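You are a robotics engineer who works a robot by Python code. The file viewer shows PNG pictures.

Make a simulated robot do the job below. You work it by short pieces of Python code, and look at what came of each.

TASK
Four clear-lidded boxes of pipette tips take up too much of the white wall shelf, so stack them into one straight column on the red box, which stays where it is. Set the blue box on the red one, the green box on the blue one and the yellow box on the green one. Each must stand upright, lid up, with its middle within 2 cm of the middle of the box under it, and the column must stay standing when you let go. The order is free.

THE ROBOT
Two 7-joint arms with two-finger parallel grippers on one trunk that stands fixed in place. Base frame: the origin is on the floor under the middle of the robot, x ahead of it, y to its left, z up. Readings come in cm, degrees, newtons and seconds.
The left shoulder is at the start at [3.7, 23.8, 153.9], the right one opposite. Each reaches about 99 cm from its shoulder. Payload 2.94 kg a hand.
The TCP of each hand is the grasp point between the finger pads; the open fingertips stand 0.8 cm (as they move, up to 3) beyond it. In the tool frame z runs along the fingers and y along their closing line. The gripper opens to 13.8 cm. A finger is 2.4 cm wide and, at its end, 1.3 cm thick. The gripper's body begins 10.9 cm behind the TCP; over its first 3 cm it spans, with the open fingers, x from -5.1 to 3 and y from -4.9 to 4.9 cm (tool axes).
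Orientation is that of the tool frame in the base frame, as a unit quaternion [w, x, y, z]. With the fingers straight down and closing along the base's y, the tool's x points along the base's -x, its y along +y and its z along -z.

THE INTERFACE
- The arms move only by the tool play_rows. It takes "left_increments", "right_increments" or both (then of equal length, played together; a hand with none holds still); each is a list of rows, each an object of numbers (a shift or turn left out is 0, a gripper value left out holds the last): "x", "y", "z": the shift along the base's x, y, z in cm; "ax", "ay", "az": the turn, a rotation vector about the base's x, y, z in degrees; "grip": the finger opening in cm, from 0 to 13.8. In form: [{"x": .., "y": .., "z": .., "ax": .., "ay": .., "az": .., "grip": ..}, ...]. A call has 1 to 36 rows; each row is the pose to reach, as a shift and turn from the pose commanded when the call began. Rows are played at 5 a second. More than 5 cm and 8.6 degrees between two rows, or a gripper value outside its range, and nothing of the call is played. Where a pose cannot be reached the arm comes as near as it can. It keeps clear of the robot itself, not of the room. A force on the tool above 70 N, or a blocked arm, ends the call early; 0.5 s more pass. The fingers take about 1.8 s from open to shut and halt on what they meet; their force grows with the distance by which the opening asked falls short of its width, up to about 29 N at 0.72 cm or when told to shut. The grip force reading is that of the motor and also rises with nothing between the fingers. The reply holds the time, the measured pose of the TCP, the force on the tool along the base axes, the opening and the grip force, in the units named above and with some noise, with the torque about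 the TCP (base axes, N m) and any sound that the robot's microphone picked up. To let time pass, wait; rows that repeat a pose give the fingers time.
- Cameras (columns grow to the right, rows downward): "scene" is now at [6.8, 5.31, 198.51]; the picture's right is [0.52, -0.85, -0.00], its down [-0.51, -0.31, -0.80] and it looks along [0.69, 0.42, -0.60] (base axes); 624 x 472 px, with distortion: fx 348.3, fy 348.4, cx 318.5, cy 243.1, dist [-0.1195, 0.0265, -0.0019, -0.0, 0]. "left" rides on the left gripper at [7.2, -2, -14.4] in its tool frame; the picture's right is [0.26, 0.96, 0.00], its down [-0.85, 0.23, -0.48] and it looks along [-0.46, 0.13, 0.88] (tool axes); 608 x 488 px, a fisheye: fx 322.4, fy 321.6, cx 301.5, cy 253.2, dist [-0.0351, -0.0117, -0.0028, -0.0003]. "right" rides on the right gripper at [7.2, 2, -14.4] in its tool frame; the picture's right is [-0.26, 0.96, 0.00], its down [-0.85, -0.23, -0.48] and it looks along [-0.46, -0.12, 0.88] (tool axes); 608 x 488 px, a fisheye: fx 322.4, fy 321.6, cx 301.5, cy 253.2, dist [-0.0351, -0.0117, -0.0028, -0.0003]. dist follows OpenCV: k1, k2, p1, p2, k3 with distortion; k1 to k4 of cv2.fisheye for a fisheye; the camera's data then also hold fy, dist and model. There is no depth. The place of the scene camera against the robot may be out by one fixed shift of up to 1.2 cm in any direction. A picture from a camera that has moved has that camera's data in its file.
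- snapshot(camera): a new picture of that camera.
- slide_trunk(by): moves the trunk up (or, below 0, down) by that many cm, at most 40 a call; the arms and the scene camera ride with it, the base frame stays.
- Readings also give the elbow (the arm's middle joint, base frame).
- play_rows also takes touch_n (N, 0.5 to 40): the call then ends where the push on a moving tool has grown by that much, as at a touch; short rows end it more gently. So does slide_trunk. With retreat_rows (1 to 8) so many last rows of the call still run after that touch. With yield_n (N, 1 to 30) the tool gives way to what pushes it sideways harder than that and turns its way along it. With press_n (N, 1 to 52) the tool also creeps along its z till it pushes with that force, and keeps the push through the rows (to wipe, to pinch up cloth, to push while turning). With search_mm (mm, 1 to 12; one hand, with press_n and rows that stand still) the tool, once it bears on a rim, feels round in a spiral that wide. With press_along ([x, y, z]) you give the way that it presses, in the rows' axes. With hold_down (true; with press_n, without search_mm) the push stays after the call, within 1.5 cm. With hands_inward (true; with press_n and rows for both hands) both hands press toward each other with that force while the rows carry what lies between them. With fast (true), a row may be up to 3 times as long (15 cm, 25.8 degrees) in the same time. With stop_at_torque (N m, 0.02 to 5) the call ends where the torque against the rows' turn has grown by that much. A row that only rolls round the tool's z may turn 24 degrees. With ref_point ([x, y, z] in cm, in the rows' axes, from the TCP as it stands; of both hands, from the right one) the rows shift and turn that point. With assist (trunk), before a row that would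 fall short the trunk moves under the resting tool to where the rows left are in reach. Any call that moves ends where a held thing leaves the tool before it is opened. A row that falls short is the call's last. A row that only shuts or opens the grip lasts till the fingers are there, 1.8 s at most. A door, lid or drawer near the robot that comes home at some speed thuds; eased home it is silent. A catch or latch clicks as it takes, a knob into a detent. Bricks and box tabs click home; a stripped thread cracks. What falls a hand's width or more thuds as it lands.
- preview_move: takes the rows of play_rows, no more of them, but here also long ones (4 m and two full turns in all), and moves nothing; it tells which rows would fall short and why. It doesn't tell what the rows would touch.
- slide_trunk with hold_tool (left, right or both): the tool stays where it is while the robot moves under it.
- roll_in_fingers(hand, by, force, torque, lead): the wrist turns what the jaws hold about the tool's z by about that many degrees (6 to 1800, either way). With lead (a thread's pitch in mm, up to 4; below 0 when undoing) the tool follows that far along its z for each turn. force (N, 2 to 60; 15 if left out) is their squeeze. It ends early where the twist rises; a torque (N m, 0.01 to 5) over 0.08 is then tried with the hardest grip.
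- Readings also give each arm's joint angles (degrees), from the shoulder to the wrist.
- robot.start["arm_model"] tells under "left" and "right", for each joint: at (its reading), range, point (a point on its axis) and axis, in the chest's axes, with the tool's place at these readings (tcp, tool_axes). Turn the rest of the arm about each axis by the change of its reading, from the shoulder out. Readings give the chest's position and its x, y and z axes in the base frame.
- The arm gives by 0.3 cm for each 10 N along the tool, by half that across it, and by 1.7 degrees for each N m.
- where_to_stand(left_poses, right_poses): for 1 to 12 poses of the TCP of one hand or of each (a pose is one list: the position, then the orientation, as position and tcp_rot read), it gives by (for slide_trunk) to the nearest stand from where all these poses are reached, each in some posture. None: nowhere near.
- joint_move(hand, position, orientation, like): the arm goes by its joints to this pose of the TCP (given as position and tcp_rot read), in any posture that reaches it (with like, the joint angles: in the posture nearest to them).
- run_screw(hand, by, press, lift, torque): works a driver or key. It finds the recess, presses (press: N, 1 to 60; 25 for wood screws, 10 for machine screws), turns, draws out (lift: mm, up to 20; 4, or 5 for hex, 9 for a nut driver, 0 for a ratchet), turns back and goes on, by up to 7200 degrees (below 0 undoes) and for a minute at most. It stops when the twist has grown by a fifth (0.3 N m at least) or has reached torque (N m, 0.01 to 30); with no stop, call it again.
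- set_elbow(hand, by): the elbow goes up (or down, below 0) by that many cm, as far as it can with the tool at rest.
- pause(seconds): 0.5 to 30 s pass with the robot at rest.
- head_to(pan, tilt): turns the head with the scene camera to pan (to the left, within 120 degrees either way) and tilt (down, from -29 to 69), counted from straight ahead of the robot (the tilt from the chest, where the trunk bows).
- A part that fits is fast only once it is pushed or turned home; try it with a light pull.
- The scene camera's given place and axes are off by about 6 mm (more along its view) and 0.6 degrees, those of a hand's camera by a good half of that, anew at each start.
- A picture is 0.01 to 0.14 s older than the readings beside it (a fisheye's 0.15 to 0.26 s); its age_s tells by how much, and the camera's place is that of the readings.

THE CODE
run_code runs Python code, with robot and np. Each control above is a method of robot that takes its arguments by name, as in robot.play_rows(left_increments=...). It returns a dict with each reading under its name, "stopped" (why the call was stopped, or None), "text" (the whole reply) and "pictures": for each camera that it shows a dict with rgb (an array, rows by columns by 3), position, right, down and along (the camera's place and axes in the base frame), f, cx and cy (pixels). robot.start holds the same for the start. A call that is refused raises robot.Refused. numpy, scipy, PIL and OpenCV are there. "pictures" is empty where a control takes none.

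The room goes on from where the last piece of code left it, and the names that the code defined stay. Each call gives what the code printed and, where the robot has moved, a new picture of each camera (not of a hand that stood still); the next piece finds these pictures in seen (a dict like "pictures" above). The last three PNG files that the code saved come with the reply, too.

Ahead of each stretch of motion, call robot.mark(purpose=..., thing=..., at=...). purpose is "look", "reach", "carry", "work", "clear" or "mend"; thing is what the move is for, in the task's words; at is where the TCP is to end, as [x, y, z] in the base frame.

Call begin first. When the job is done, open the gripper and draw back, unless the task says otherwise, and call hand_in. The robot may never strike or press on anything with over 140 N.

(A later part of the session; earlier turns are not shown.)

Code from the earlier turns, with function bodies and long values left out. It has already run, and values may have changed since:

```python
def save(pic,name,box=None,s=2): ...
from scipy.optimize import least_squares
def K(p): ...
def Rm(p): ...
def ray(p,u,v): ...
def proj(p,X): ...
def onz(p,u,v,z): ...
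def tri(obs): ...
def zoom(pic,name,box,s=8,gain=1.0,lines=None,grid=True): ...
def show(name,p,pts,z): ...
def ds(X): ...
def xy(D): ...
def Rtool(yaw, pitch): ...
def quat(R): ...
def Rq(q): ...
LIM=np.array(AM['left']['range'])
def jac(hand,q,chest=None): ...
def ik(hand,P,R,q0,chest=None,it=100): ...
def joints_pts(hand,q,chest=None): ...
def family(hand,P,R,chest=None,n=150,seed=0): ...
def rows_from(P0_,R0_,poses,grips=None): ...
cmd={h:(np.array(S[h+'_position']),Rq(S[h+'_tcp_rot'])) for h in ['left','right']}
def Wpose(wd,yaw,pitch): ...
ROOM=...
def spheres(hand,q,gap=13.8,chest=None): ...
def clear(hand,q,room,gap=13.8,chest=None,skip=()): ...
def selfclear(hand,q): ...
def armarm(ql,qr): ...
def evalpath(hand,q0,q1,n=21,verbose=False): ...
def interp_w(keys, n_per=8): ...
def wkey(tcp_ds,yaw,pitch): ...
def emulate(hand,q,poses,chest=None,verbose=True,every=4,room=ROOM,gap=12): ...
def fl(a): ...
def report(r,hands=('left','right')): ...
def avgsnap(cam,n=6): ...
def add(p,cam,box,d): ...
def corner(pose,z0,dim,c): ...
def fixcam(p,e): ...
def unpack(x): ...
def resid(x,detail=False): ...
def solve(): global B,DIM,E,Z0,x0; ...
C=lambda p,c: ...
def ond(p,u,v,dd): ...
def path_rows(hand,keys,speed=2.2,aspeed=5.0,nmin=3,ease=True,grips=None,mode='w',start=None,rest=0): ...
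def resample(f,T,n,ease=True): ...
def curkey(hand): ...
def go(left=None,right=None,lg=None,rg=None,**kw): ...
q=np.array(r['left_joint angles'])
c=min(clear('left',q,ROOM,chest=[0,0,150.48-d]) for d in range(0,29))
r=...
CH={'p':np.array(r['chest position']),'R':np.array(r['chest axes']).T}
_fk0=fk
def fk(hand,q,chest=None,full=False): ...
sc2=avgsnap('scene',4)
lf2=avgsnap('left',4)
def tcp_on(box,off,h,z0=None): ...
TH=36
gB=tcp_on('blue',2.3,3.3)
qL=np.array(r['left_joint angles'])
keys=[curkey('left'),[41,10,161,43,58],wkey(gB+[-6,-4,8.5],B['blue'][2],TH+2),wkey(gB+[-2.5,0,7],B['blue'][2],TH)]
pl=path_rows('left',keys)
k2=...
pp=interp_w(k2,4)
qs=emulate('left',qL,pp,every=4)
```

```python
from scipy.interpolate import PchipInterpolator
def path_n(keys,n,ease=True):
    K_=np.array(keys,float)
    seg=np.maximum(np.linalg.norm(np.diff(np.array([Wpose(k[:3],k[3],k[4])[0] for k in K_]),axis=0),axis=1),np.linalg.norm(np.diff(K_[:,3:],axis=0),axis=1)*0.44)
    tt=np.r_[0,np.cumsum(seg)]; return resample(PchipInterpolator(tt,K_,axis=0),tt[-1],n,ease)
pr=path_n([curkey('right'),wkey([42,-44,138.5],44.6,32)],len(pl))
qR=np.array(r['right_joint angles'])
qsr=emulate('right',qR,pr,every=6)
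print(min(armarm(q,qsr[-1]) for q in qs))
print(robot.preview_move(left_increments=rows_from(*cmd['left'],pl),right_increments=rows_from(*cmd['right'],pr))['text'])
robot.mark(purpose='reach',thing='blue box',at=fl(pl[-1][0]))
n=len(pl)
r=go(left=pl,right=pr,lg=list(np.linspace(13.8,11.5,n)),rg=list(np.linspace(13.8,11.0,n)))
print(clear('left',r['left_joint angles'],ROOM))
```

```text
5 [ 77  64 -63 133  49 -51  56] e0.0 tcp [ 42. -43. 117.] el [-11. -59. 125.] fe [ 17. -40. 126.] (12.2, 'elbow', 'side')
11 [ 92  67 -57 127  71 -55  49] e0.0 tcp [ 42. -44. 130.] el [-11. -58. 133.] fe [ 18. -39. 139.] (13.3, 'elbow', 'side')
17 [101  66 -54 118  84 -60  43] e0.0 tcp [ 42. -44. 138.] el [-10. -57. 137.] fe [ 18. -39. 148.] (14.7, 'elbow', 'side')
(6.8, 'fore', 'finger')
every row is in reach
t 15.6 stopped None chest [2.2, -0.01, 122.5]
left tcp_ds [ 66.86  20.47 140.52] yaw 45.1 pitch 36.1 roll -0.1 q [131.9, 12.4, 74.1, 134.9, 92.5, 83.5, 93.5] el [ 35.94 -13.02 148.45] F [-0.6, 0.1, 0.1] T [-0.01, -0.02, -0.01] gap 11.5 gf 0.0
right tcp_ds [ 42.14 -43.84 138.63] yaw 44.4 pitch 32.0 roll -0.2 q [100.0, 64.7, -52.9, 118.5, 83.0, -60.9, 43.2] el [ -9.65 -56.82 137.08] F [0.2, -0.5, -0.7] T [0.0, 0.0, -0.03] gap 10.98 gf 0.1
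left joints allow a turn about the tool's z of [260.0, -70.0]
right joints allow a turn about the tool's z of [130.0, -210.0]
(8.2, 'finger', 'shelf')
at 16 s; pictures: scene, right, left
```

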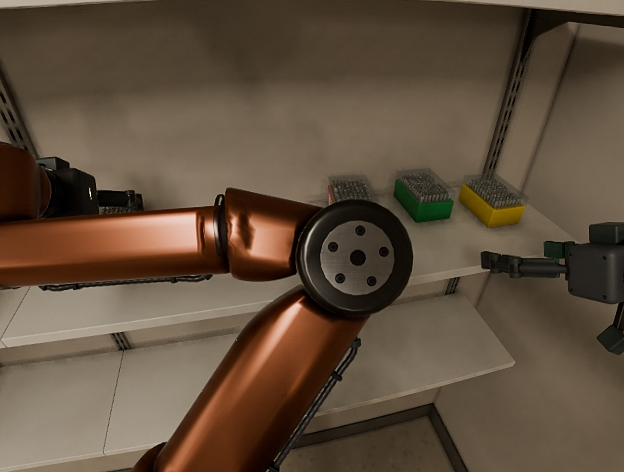

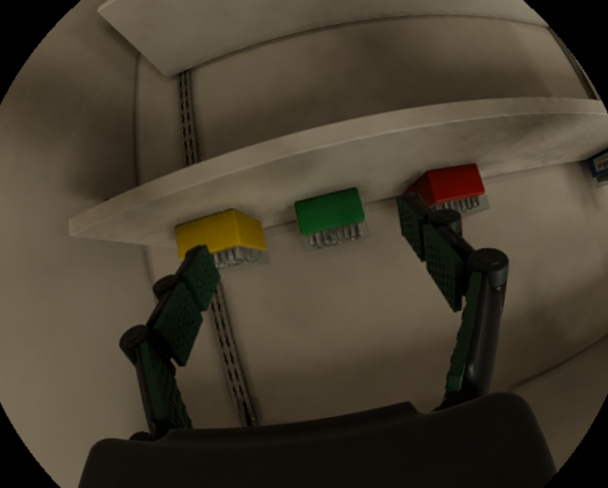

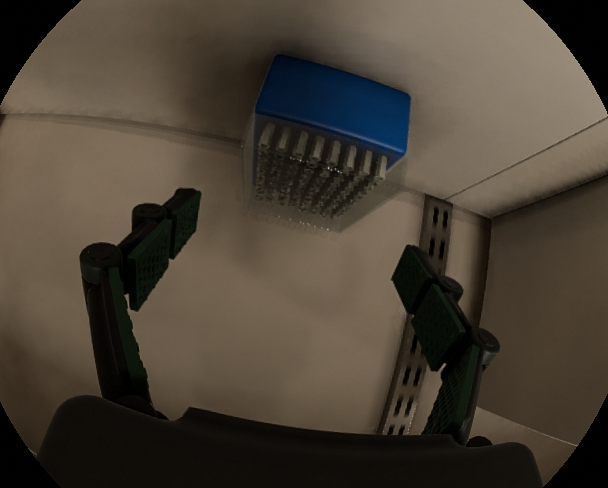

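```python
def boxlines(pose,z0,col=(255,0,255)):
    L=[]
    for lv in '012':
        c=[corner(pose,z0,DIM,k+lv) for k in ('FL','FR','BR','BL','FL')]
        for a,b in zip(c[:-1],c[1:]): L.append((np.linspace(a,b,8),col))
    for k in ('FL','FR','BR','BL'): L.append((np.linspace(corner(pose,z0,DIM,k+'0'),corner(pose,z0,DIM,k+'2'),5),col))
    return L
lf3=avgsnap('left',4); rt3=avgsnap('right',4)
zoom(lf3,'a.png',(230,40,430,245),5,1.8)
zoom(C(lf3,'left'),'b.png',(230,40,430,245),5,1.8,lines=boxlines(B['blue'],Z0))
zoom(C(rt3,'right'),'c.png',(165,150,505,280),4,1.8,lines=boxlines(B['red'],Z0)+boxlines(B['green'],Z0)+boxlines(B['yellow'],Z0))
```

```text
at 16 s; pictures: a.png, b.png, c.png
```

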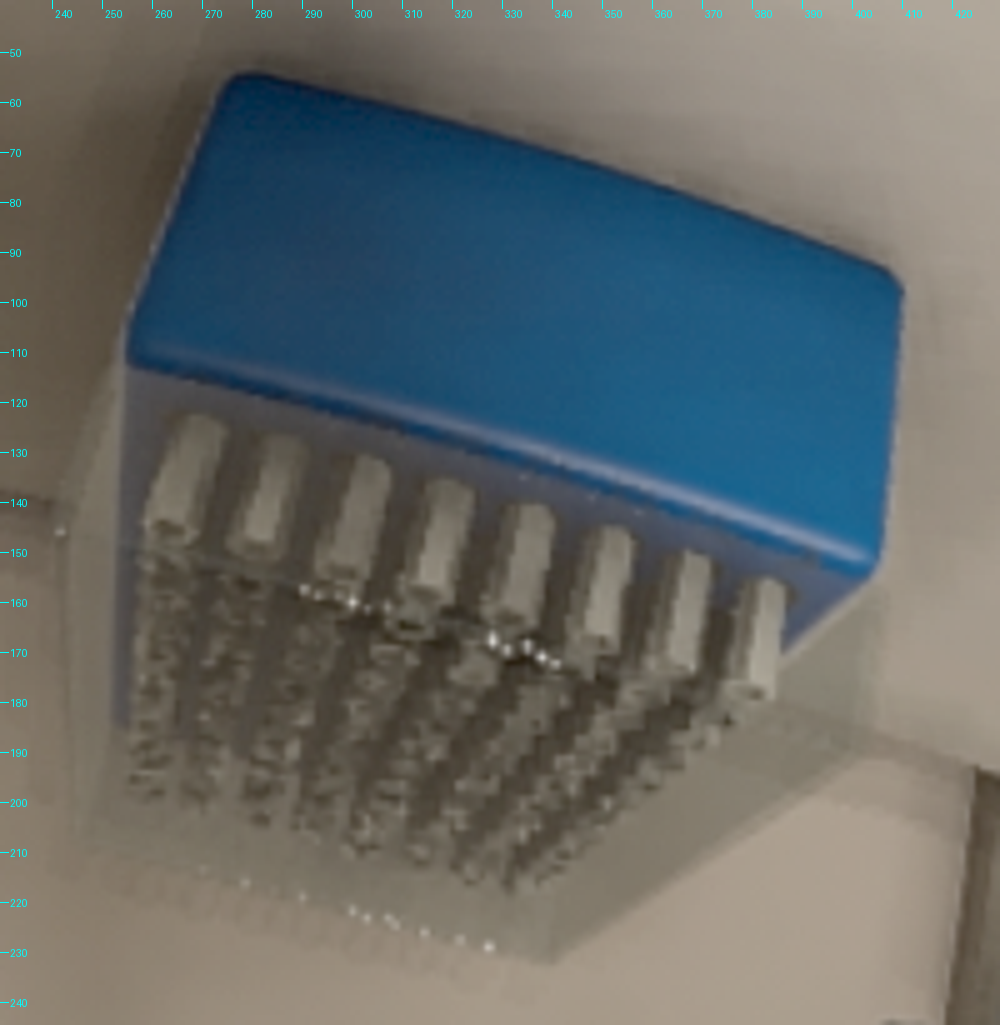

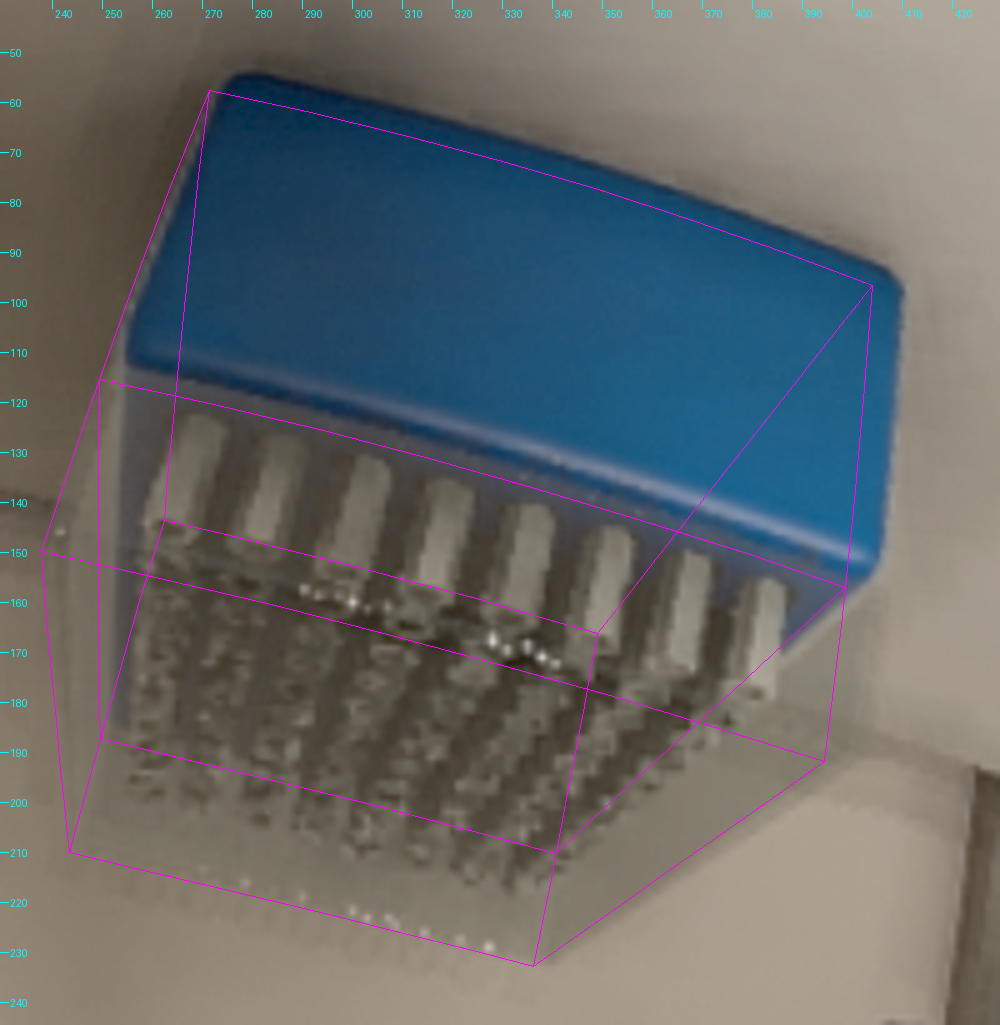

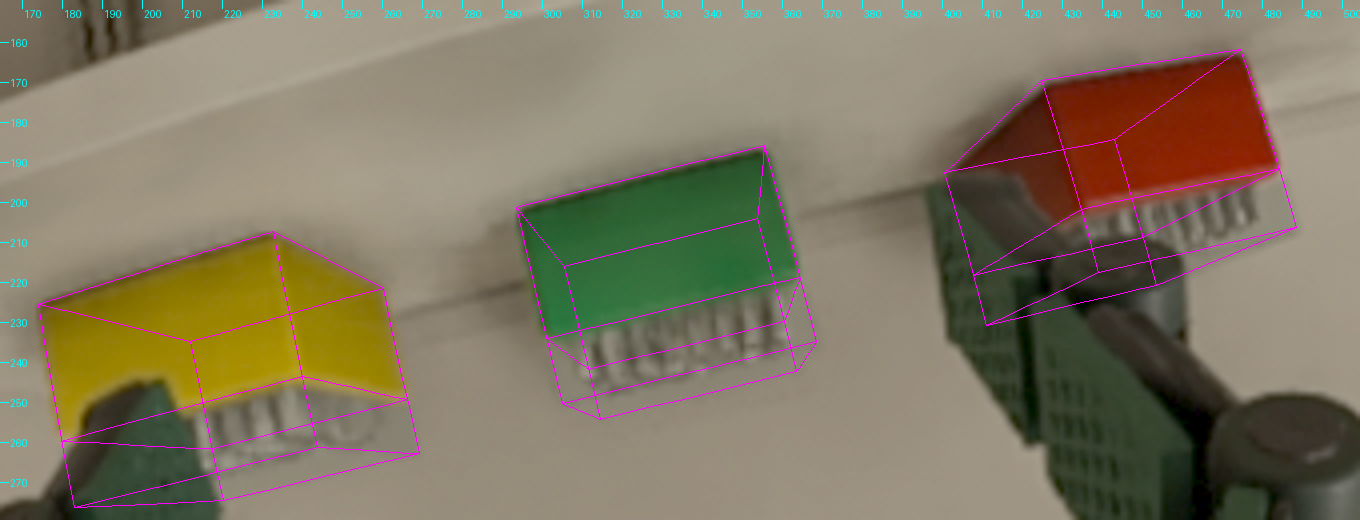

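```python
add(lf3,'left','blue',dict(FR0=(275,52.5),FL0=(410.5,94.5),FR1=(253.7,112),FL1=(405.5,155.5),BL2=(340,232.5),FL2=(402.5,190),FR2=(241,146)))
solve()
T=Rq(r['left_tcp_rot']); o=np.array(r['left_position']); p=C(lf3,'left')
for nm,u,v,yy in [('tipA',407.5,244.5,5.75),('tipB',391.5,280,5.75),('tipA2',201,192,-5.75),('tipB2',196.5,229,-5.75)]:
    d=T.T@ray(p,u,v); c=T.T@(p['position']-o); print(nm,c+d*(yy-c[1])/d[1])
gB=tcp_on('blue',2.3,3.3); print(gB)
pl=path_rows('left',[curkey('left'),wkey(gB+[-0.5,0,2.5],B['blue'][2],TH),wkey(gB,B['blue'][2],TH)],speed=1.5); print(len(pl))
qs=emulate('left',r['left_joint angles'],pl,every=2)
print(robot.preview_move(left_increments=rows_from(*cmd['left'],pl))['text'])
```

```text
z0 130.13414944730113 dim [11.89  8.13  4.36  6.41] 
 {'blue': array([71.36, 20.54, 45.58]), 'red': array([ 71.59, -25.82,  37.94]), 'green': array([ 71.59, -42.56,  44.76]), 'yellow': array([ 66.54, -57.13,  44.96])} 
 {'left': array([-0.08, -0.13,  0.69,  0.01,  0.11, -0.31]), 'right': array([ 0.01, -0.16, -0.11,  0.07,  0.14,  0.25]), 'scene': array([ 0.14,  1.13, -0.04, -0.07,  0.08, -0.65])} 
sd [0.15 0.07 0.04 0.03 0.04 0.12 0.14 0.24 0.1  0.12 0.34 0.11 0.13 0.4  0.14 0.16 0.36]
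right green FR2 [ 0.16 -1.  ]
right yellow FL1 [-0.07 -1.15]
right red BR1 [0.23 1.54]
left red BL1 [-0.21  1.15]
scene blue BR2 [-2.08 -0.24]
left blue FR1 [1.23 0.23]
left blue FL2 [-1.11  0.27]
tipA [1.24 5.75 1.42]
tipB [-1.14  5.75  1.36]
tipA2 [ 1.05 -5.75  1.85]
tipB2 [-1.27 -5.75  2.07]
[ 69.06  20.51 133.43]
7
1 [131  12  76 136  95  83  93] e0.0 tcp [ 68.  20. 139.] el [ 37. -14. 148.] fe [ 43.  21. 149.] (8.7, 'cam', 'shelf')
3 [128  13  79 138  99  82  91] e0.0 tcp [ 68.  21. 136.] el [ 38. -14. 146.] fe [ 44.  20. 146.] (6.1, 'cam', 'shelf')
5 [126  13  83 140 104  82  89] e0.0 tcp [ 69.  21. 134.] el [ 39. -14. 145.] fe [ 44.  20. 144.] (3.6, 'cam', 'shelf')
every row is in reach
at 16 s; pictures: scene
```

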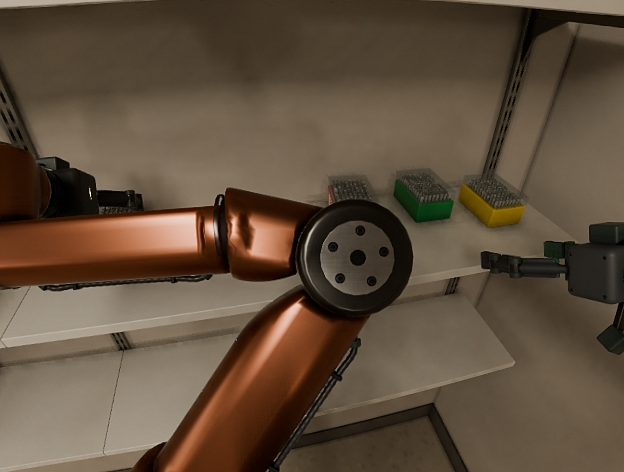

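```python
gB=np.array([69.06,20.52,133.65]); yB=45.5
pl=path_rows('left',[curkey('left'),wkey(gB+[-0.5,0,2.5],yB,TH),wkey(gB,yB,TH)],speed=1.4)
robot.mark(purpose='reach',thing='blue box',at=fl(pl[-1][0]))
n=len(pl)
r=go(left=pl+[pl[-1]]*2,lg=list(np.linspace(11.5,10.0,n))+[7.3,7.3])
print(r['text'])
```

```text
t 18.5 stopped None chest [2.22, -0.01, 122.48]
left tcp_ds [ 68.96  20.49 133.62] yaw 45.4 pitch 36.2 roll 0.1 q [126.0, 12.9, 83.4, 140.7, 104.4, 81.7, 88.1] el [ 38.65 -14.09 145.25] F [0.5, 0.7, 1.0] T [-0.01, 0.01, 0.02] gap 8.4 gf 28.7
left joints allow a turn about the tool's z of [270.0, -90.0]
time_s: 18.5
left_position: [34.27, 63.25, 133.62]
left_tcp_rot: [0.417, -0.344, 0.823, 0.175]
left_ft_force: [0.5, 0.7, 1.0]
left_mean force: [-0.72, 0.14, 1.06]
left_ft_torque: [-0.01, 0.01, 0.02]
left_finger_gap: 8.4
left_grip_force: 28.7
left_joint angles: [126.0, 12.9, 83.4, 140.7, 104.4, 81.7, 88.1]
left_elbow: [37.29, 17.37, 145.25]
right_position: [60.81, -1.2, 138.61]
right_tcp_rot: [0.449, -0.331, 0.809, 0.182]
right_ft_force: [-0.1, -0.1, 0.2]
right_mean force: [-0.67, 0.14, 0.2]
right_ft_torque: [0.01, -0.03, 0.01]
right_finger_gap: 10.98
right_grip_force: 0.0
right_joint angles: [100.0, 64.7, -52.9, 118.6, 83.0, -60.9, 43.2]
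right_elbow: [33.35, -47.0, 137.08]
left joints allow a turn about the tool's z of: [270.0, -90.0]
trunk travel left (down, up): [-39.5, 33.9]
chest position: [2.22, -0.01, 122.48]
chest axes: [[0.9983, 0.0, -0.0587], [0.0, 1.0, 0.0], [0.0587, 0.0, 0.9983]]
head pan, tilt: [31.4, 36.5]
at 19 s; pictures: scene, left
```

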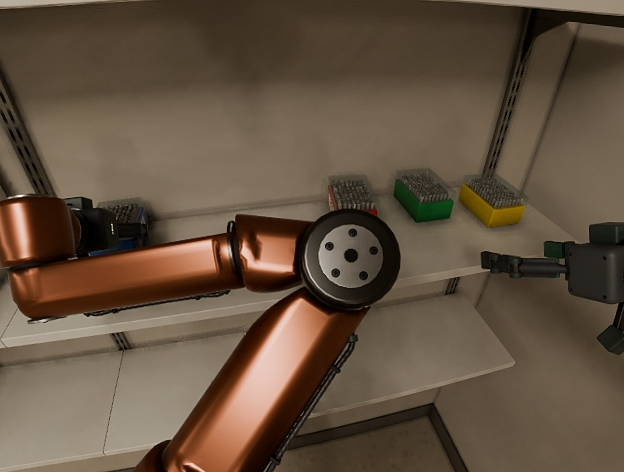

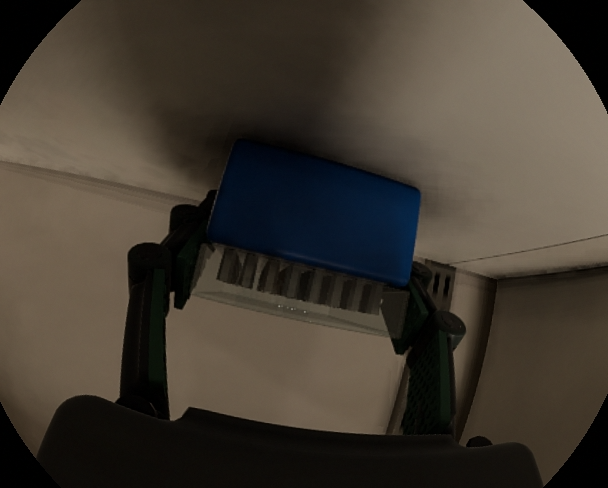

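```python
lf4=avgsnap('left',4); rB=r
zoom(lf4,'a.png',(170,120,450,355),4,2.0)
zoom(C(lf4,'left'),'b.png',(170,120,450,355),4,2.0,lines=boxlines(B['blue'],Z0))
```

```text
at 19 s; pictures: a.png, b.png
```

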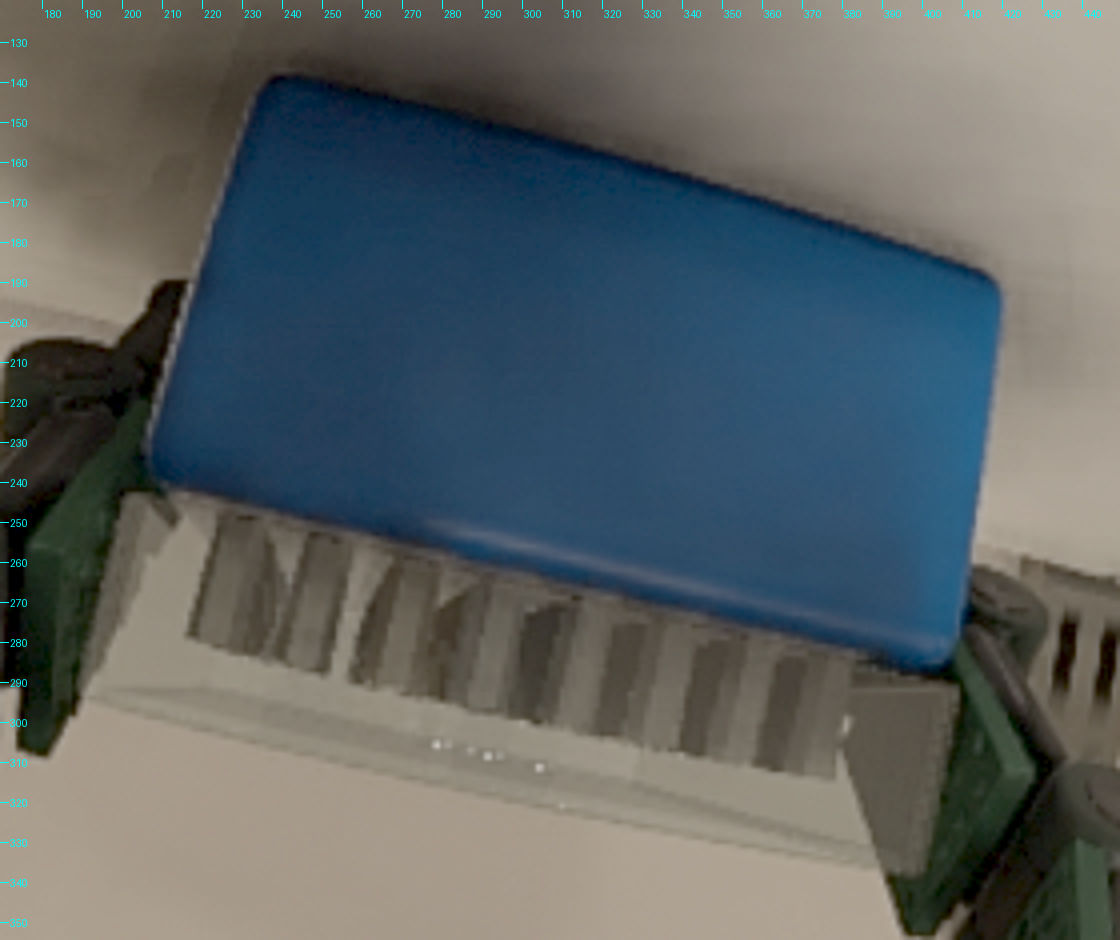

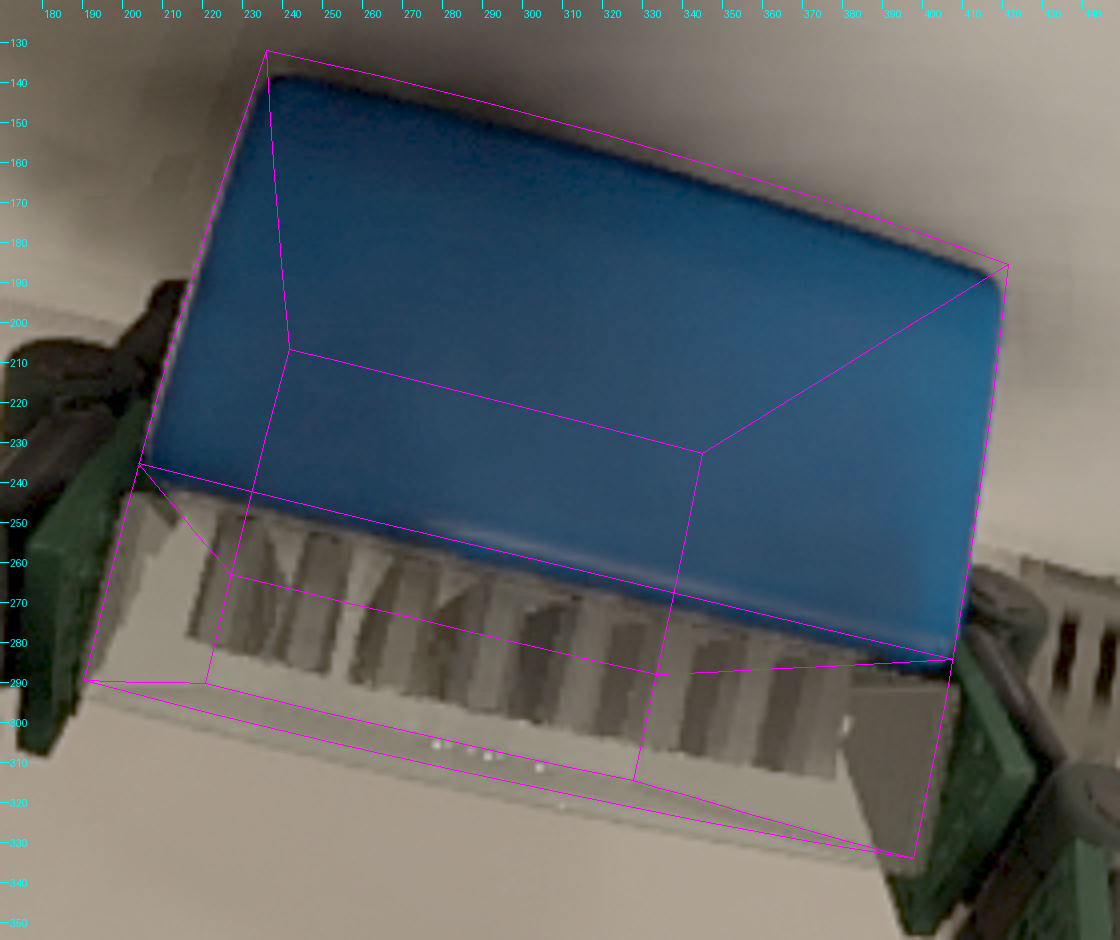

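```python
def place_tcp(off,z,back=0.3):
    d,s,yaw=B['red']; a=np.radians(yaw-45); return np.array([d-(off+back)*np.cos(a),s-(off+back)*np.sin(a),z])
offB=2.5; yR=37.9
hov=place_tcp(offB,133.62+6.4+1.8,0.8); print(hov)
keys=[curkey('left'),wkey(gB+[-0.7,-1.0,2.8],yB,TH),wkey([67.0,10,140],44,TH),wkey([66.8,-8,142.5],40.5,TH),wkey(hov+[-0.6,4,0.6],yR+0.3,TH),wkey(hov,yR,TH)]
pl=path_rows('left',keys,speed=2.8); print(len(pl))
qs=emulate('left',r['left_joint angles'],pl,every=3)
print(min(armarm(q,r['right_joint angles']) for q in qs))
pv=robot.preview_move(left_increments=rows_from(*cmd['left'],pl))['text']; print(pv)
if pv.startswith('every row'):
    robot.mark(purpose='carry',thing='blue box',at=fl(xy(place_tcp(offB,133.62+6.4))))
    r=go(left=pl)
```

```text
[ 68.32 -25.42 141.82]
22
2 [128  11  80 139  99  82  92] e0.0 tcp [ 68.  20. 136.] el [ 37. -14. 146.] fe [ 44.  20. 146.] (6.0, 'cam', 'shelf')
5 [128   1  76 137  94  82 102] e0.0 tcp [ 67.  13. 139.] el [ 32. -18. 144.] fe [ 43.  14. 149.] (9.0, 'cam', 'shelf')
8 [127  -8  75 134  91  82 114] e0.0 tcp [ 67.   5. 141.] el [ 28. -21. 140.] fe [ 43.   8. 151.] (9.2, 'wrist', 'upper')
11 [125 -16  75 128  90  82 126] e0.0 tcp [ 67.  -4. 142.] el [ 24. -23. 137.] fe [ 43.   2. 153.] (8.1, 'wrist', 'upper')
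14 [123 -21  75 122  91  82 138] e0.0 tcp [ 67. -12. 142.] el [ 22. -24. 135.] fe [ 44.  -5. 154.] (7.9, 'wrist', 'upper')
17 [121 -23  75 112  92  82 149] e0.0 tcp [ 68. -20. 142.] el [ 22. -24. 133.] fe [ 46. -12. 155.] (7.7, 'wrist', 'upper')
20 [118 -23  73 106  93  82 156] e0.0 tcp [ 68. -25. 142.] el [ 23. -25. 131.] fe [ 47. -16. 155.] (8.1, 'wrist', 'upper')
(6.5, 'elbow', 'wrist')
every row is in reach
t 23.5 stopped None chest [2.19, -0.07, 122.13]
left tcp_ds [ 68.29 -25.24 141.7 ] yaw 37.8 pitch 35.8 roll -0.2 q [118.6, -23.4, 74.7, 105.5, 92.8, 81.2, 156.2] el [ 22.12 -24.25 131.53] F [-1.5, -0.4, -1.1] T [-0.01, 0.03, -0.01] gap 8.4 gf 28.2
left joints allow a turn about the tool's z of [330.0, -10.0]
at 24 s; pictures: scene, left
```

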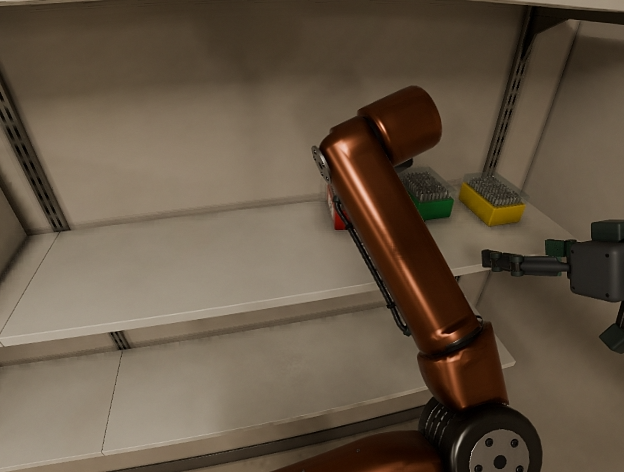

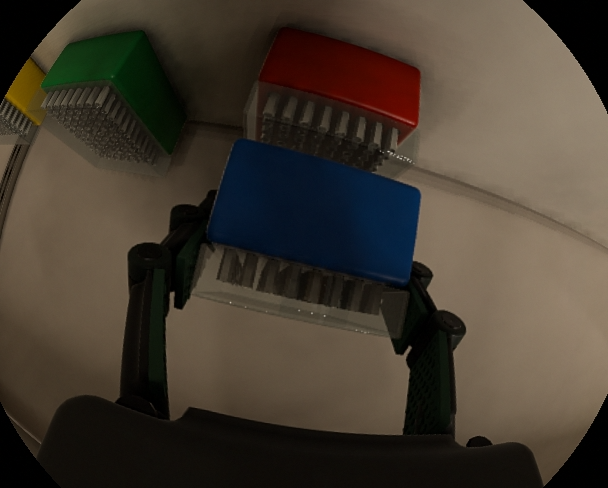

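```python
lf5=avgsnap('left',4); rt5=avgsnap('right',4)
zoom(lf5,'a.png',(225,15,440,200),5,2.0)
zoom(C(lf5,'left'),'b.png',(225,15,440,200),5,2.0,lines=boxlines(B['red'],Z0))
zoom(C(rt5,'right'),'c.png',(380,140,560,330),5,1.8)
```

```text
at 24 s; pictures: a.png, b.png, c.png
```

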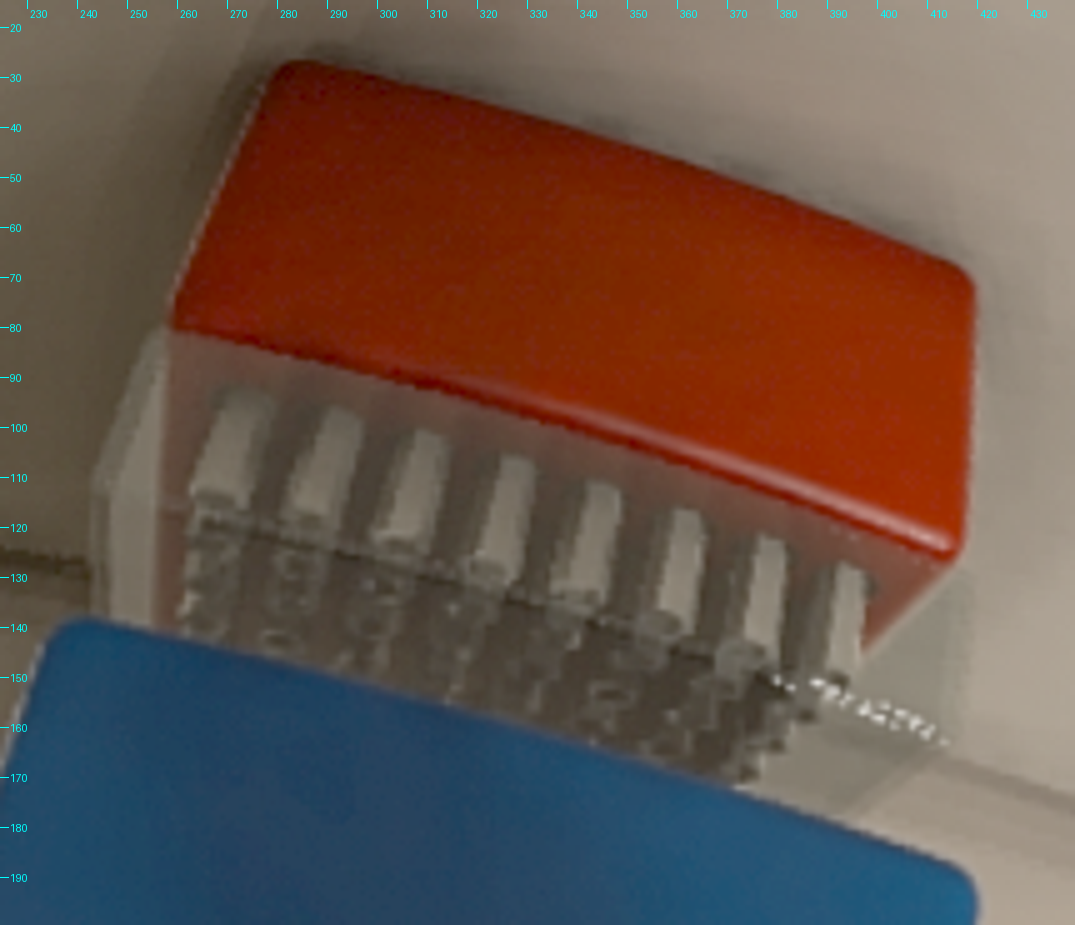

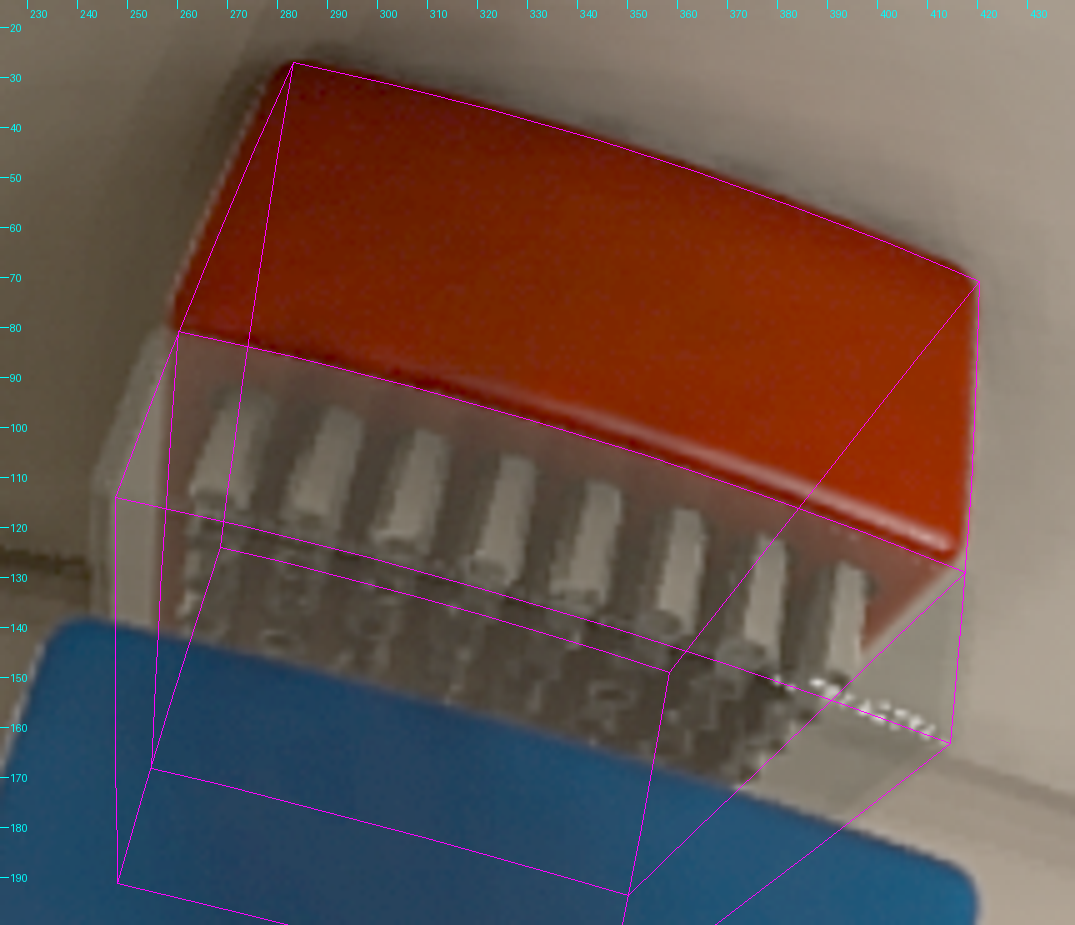

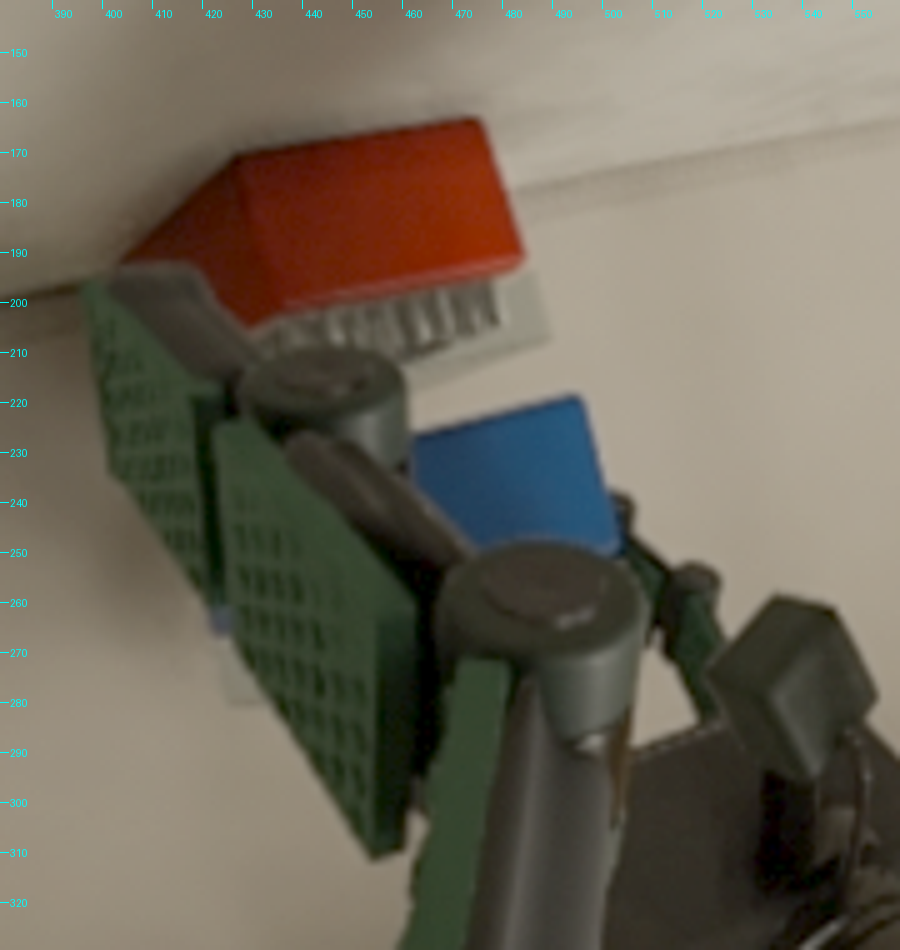

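```python
def fitbox(p,obs,init,fixyaw=False):
    def f(x):
        e=[proj(p,corner([x[0],x[1],x[2]],x[3],DIM,c))[0]-uv for c,uv in obs.items()]
        return np.r_[np.concatenate(e),(x[2]-init[2])*(10 if fixyaw else 0.3)]
    s=least_squares(f,np.array(init,float)); return s.x,np.abs(s.fun).max()
p=C(lf5,'left')
fr=fitbox(p,dict(FR0=(280.5,25),FL0=(420,69),FR1=(257.5,80),FL1=(416.7,128)),[*B['red'],Z0]); print('red',fr)
fb=fitbox(p,dict(FR0=(236,136),FL0=(420.5,189.5),FR1=(204.3,239),FL1=(408,288)),[*B['red'],Z0+8]); print('blue',fb)
print('tcp',ds(r['left_position']),ds(cmd['left'][0]))
print(fr[0]-fb[0])
```

```text
red (array([ 71.39, -25.91,  38.13, 130.23]), np.float64(0.41851612966721063))
blue (array([ 70.65, -25.67,  38.11, 138.23]), np.float64(1.141034672700016))
tcp [ 68.29 -25.24 141.7 ] [ 68.32 -25.42 141.82]
[ 0.74 -0.24  0.02 -8.  ]
at 24 s; pictures: none, as the robot has not moved
```

```python
def lower(hand,dd,dss,gap,dyaw=0,extra=0.45):
    k=np.array(curkey(hand)); zs=[gap*0.2,gap*0.45,gap-0.55]+list(np.arange(gap-0.35,gap+extra+1e-6,0.13))
    fr_=[0.45,0.85]+[1]*(len(zs)-2)
    P0_=ds(cmd[hand][0])
    return [(xy(P0_+[dd*f,dss*f,-z]),Rtool(k[3]+dyaw*f,k[4])) for z,f in zip(zs,fr_)]
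pl=lower('left',0.55,-0.2,1.6)
print(len(pl),robot.preview_move(left_increments=rows_from(*cmd['left'],pl))['text'])
robot.mark(purpose='carry',thing='blue box',at=fl(cmd['left'][0]+xy([0.55,-0.2,-1.6])))
r=go(left=pl,touch_n=3)
```

```text
10 every row is in reach
t 25.8 stopped stopped in row 9 (left hand): the force on the tool changed by as much as was asked; the commanded pose now lies on the row's line, as far along as the tool got chest [2.14, 0.04, 123.02]
left tcp_ds [ 68.76 -25.64 140.2 ] yaw 37.8 pitch 36.0 roll -0.0 q [112.6, -23.9, 70.6, 107.1, 96.4, 82.7, 156.3] el [ 23.25 -24.76 129.61] F [-0.1, -1.2, 0.6] T [0.02, 0.18, 0.05] gap 8.4 gf 28.7
left joints allow a turn about the tool's z of [340.0, -10.0]
at 26 s; pictures: scene, left
```

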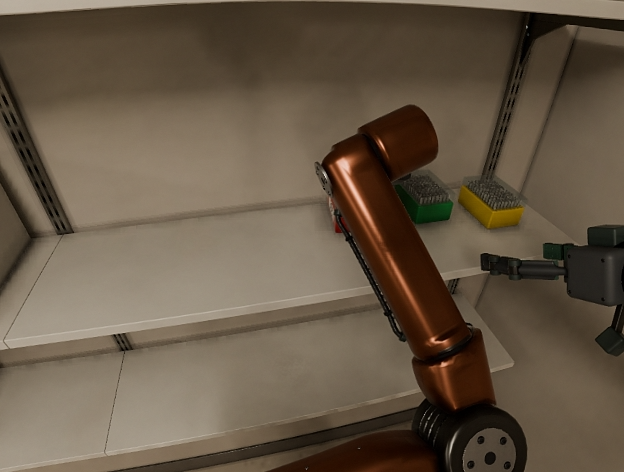

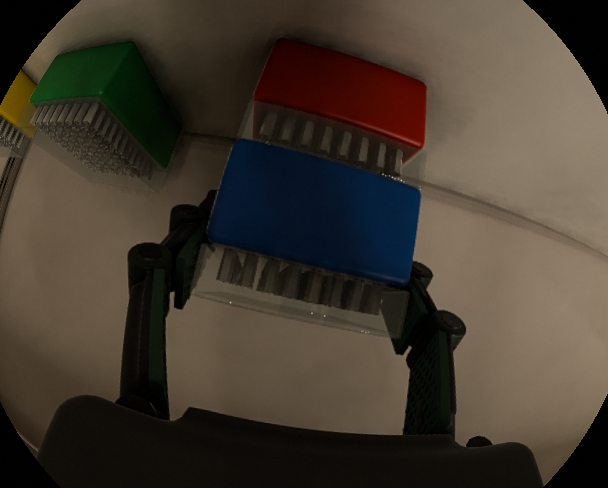

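```python
lf6=avgsnap('left',4)
zoom(lf6,'a.png',(195,25,445,300),4,2.0)
CH={'p':np.array(r['chest position']),'R':np.array(r['chest axes']).T}
qL=np.array(r['left_joint angles']); qR=np.array(r['right_joint angles'])
LIM=LIM.astype(float)
TG=32
gG=tcp_on('green',2.5,3.4,130.25)
kR=[curkey('right'),wkey(gG+[-9,0,1.5],44.8,TG),wkey(gG,44.8,TG),wkey(gG+[-2,0,14.5],44,TG),wkey(place_tcp(2.5,133.65+13+1.5),38,TG),wkey(place_tcp(12,133.65+13+1.5),38,TG),wkey([52,-57,137],45,22),wkey([62.6,-57,133.7],45,22),wkey([61,-50,150],45,22),wkey(place_tcp(3.9,133.7+19.5+1.3),38,22),wkey(place_tcp(14,133.7+19.5+1.3),38,22)]
qsr=emulate('right',qR,interp_w(kR,4),every=4)
print(robot.preview_move(right_increments=rows_from(*cmd['right'],interp_w(kR,3)))['text'])
for park in ([37,15,160,45,62],[36,28,158,40,60],[36,36,156,30,58]):
    kL=[curkey('left'),wkey(place_tcp(11.5,142.2),38,TH),[38,-3,159,42,48],park]
    qs=emulate('left',qL,interp_w(kL,5),every=5)
    print('park',park,min(armarm(qs[-1],q) for q in qsr),min(armarm(q,qR) for q in qs))
```

```text
3 [103  40 -63  91  73 -55  39] e0.0 tcp [ 60. -43. 135.] el [  6. -52. 136.] fe [ 36. -37. 145.] (7.0, 'cam', 'shelf')
7 [106  26 -65  69  76 -51  29] e0.0 tcp [ 69. -43. 134.] el [ 14. -47. 136.] fe [ 46. -37. 145.] (2.1, 'cam', 'shelf')
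11 [120  22 -59  49  88 -61  16] e0.0 tcp [ 67. -43. 148.] el [ 14. -41. 144.] fe [ 44. -36. 160.] (4.4, 'wrist', 'upper')
15 [128  14 -65  58  78 -63  44] e0.0 tcp [ 69. -25. 148.] el [ 17. -34. 146.] fe [ 45. -18. 158.] (3.6, 'wrist', 'upper')
19 [126  28 -64  86  76 -69  59] e0.0 tcp [ 59. -24. 148.] el [ 11. -41. 148.] fe [ 35. -18. 157.] (8.9, 'flange', 'upper')
23 [ 95  58 -60  96  81 -41  24] e0.0 tcp [ 52. -57. 137.] el [ -5. -57. 134.] fe [ 27. -51. 144.] (12.1, 'body', 'shelf')
27 [ 97  42 -64  76  80 -38  18] e0.0 tcp [ 63. -57. 134.] el [  5. -54. 133.] fe [ 38. -51. 141.] (2.5, 'cam', 'shelf')
31 [112  40 -60  70  87 -51  20] e0.0 tcp [ 61. -50. 150.] el [  6. -50. 142.] fe [ 36. -44. 158.] (7.5, 'body', 'bracket')
35 [130  19 -68  65  73 -57  52] e0.0 tcp [ 67. -25. 154.] el [ 14. -35. 148.] fe [ 42. -18. 159.] (3.1, 'flange', 'upper')
39 [129  33 -65  91  70 -64  64] e0.0 tcp [ 57. -24. 154.] el [  8. -42. 150.] fe [ 32. -18. 159.] (6.2, 'body', 'upper')
right hand would fall short: row 11, 12, 13, 14, 15, 16, 27, 28, 29, 30 (row 11: the arm would meet the other arm; short by 5.4 cm and 2.0 degrees; the last pose is in reach with the trunk moved by -5.0 cm; with assist the robot looks for a place from which the rows are in reach)
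4 [100 -23  42 114  97 105 156] e0.0 tcp [ 60. -24. 142.] el [ 25. -25. 124.] fe [ 38. -16. 155.] (11.5, 'wrist', 'upper')
9 [109 -14  43 133  73 115 122] e0.0 tcp [ 55.  -4. 140.] el [ 29. -24. 131.] fe [ 34.   1. 155.] (11.1, 'wrist', 'upper')
14 [125   5  46 137  48 107  91] e0.0 tcp [ 49.  15. 137.] el [ 34. -17. 145.] fe [ 31.  15. 157.] (11.3, 'wrist', 'upper')
park [37, 15, 160, 45, 62] (-1.5, 'elbow', 'wrist') (7.0, 'elbow', 'finger')
4 [100 -23  42 114  97 105 156] e0.0 tcp [ 60. -24. 142.] el [ 25. -25. 124.] fe [ 38. -16. 155.] (11.5, 'wrist', 'upper')
9 [109 -14  43 133  73 115 122] e0.0 tcp [ 55.  -4. 140.] el [ 29. -24. 131.] fe [ 34.   1. 155.] (11.1, 'wrist', 'upper')
14 [135  23  50 136  52  98  72] e0.0 tcp [ 49.  27. 136.] el [ 38.  -7. 153.] fe [ 30.  26. 155.] (8.3, 'body', 'carton')
park [36, 28, 158, 40, 60] (-2.4, 'elbow', 'wrist') (7.1, 'elbow', 'finger')
4 [100 -23  42 114  97 105 156] e0.0 tcp [ 60. -24. 142.] el [ 25. -25. 124.] fe [ 38. -16. 155.] (11.5, 'wrist', 'upper')
9 [109 -14  43 133  73 115 122] e0.0 tcp [ 55.  -4. 140.] el [ 29. -24. 131.] fe [ 34.   1. 155.] (11.1, 'wrist', 'upper')
14 [142  34  53 132  55  96  57] e0.0 tcp [ 49.  32. 134.] el [ 39.   0. 157.] fe [ 31.  34. 153.] (3.7, 'body', 'carton')
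park [36, 36, 156, 30, 58] (4.8, 'elbow', 'wrist') (7.0, 'elbow', 'finger')
at 26 s; pictures: scene, a.png
```

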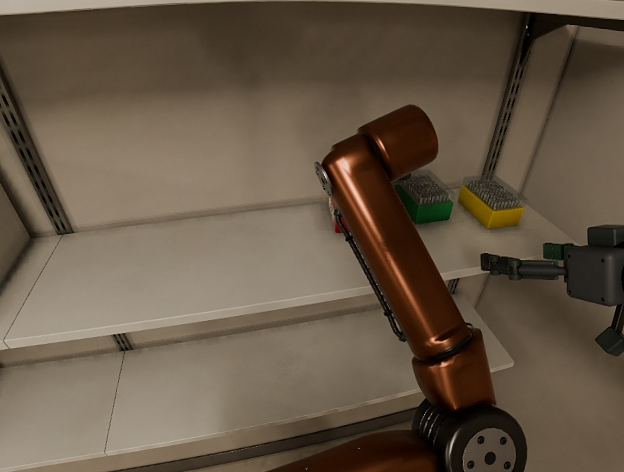

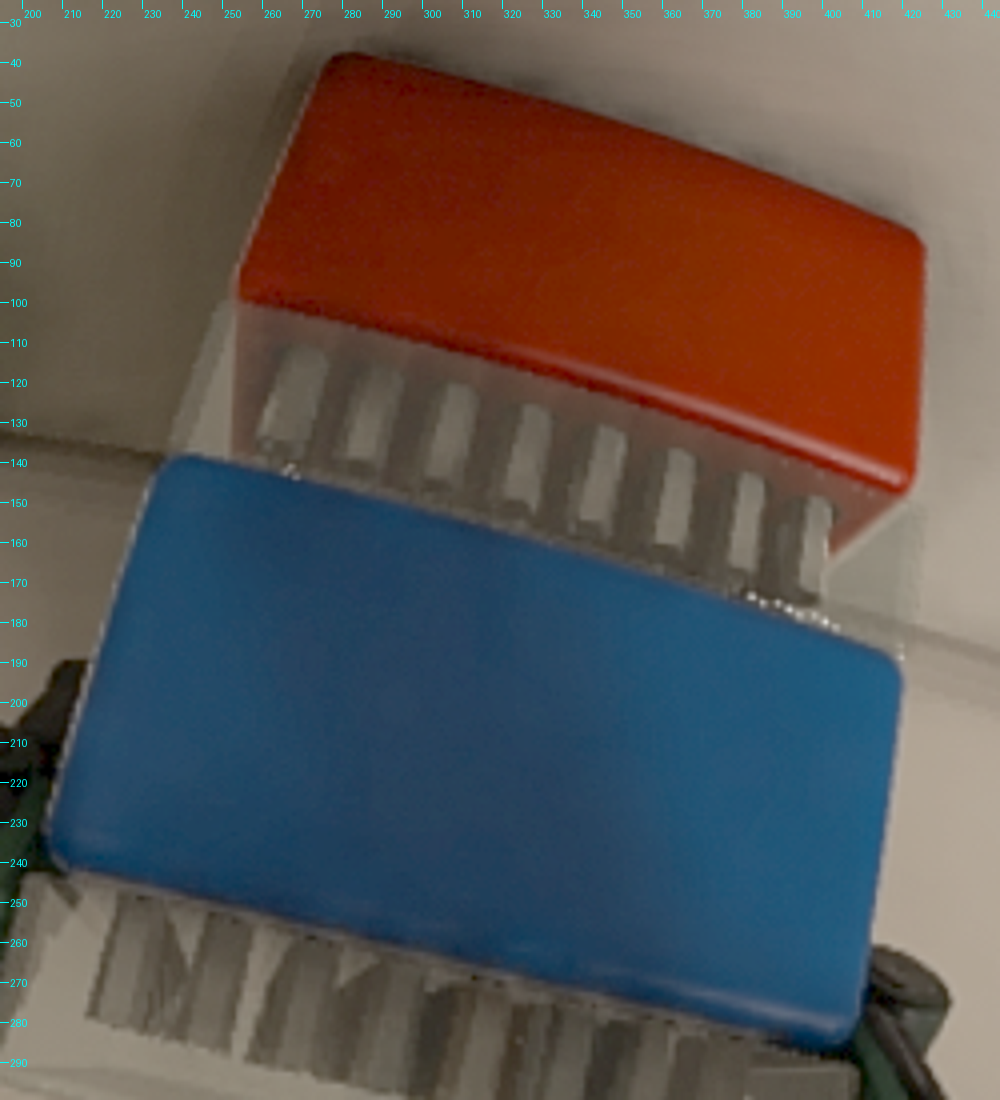

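```python
for park in ([30,40,155,45,68],[26,44,152,50,70],[22,45,150,60,70],[28,46,150,45,72],[30,50,150,45,75]):
    kL=[curkey('left'),wkey(place_tcp(11.5,142.2),38,TH),[38.5,-2,160,42,48],[34,22,160,44,60],park]
    pp=interp_w(kL,5)
    qs=emulate('left',qL,pp,every=20)
    print('park',park,min(armarm(qs[-1],q) for q in qsr),min(clear('left',q,ROOM,11) for q in qs),selfclear('left',qs[-1]))
    print(robot.preview_move(left_increments=rows_from(*cmd['left'],pp))['text'])
```

```text
19 [150  39  44 131  44  83  62] e0.0 tcp [ 40.  40. 131.] el [ 37.   5. 160.] fe [ 25.  37. 153.] (9.1, 'elbow', 'upper')
park [30, 40, 155, 45, 68] (10.0, 'elbow', 'wrist') (5.6, 'finger', 'shelf') 10.6
every row is in reach
19 [156  46  38 131  44  77  59] e0.0 tcp [ 35.  45. 128.] el [ 37.  11. 161.] fe [ 21.  40. 150.] (8.9, 'elbow', 'upper')
park [26, 44, 152, 50, 70] (15.8, 'elbow', 'wrist') (5.8, 'finger', 'shelf') 11.5
every row is in reach
19 [159  50  32 133  46  72  60] e0.0 tcp [ 30.  47. 126.] el [ 36.  14. 161.] fe [ 18.  40. 148.] (9.1, 'elbow', 'upper')
park [22, 45, 150, 60, 70] (18.9, 'elbow', 'wrist') (6.0, 'finger', 'shelf') 12.5
every row is in reach
19 [156  49  42 130  45  75  55] e0.0 tcp [ 36.  46. 126.] el [ 38.  13. 160.] fe [ 23.  42. 148.] (8.3, 'elbow', 'upper')
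park [28, 46, 150, 45, 72] (17.9, 'elbow', 'wrist') (5.2, 'finger', 'shelf') 13.4
every row is in reach
19 [157  55  44 123  47  75  57] e0.0 tcp [ 37.  50. 125.] el [ 39.  17. 159.] fe [ 25.  46. 149.] (7.9, 'elbow', 'upper')
park [30, 50, 150, 45, 75] (21.2, 'elbow', 'wrist') (5.0, 'finger', 'shelf') 16.5
every row is in reach
at 26 s; pictures: scene
```

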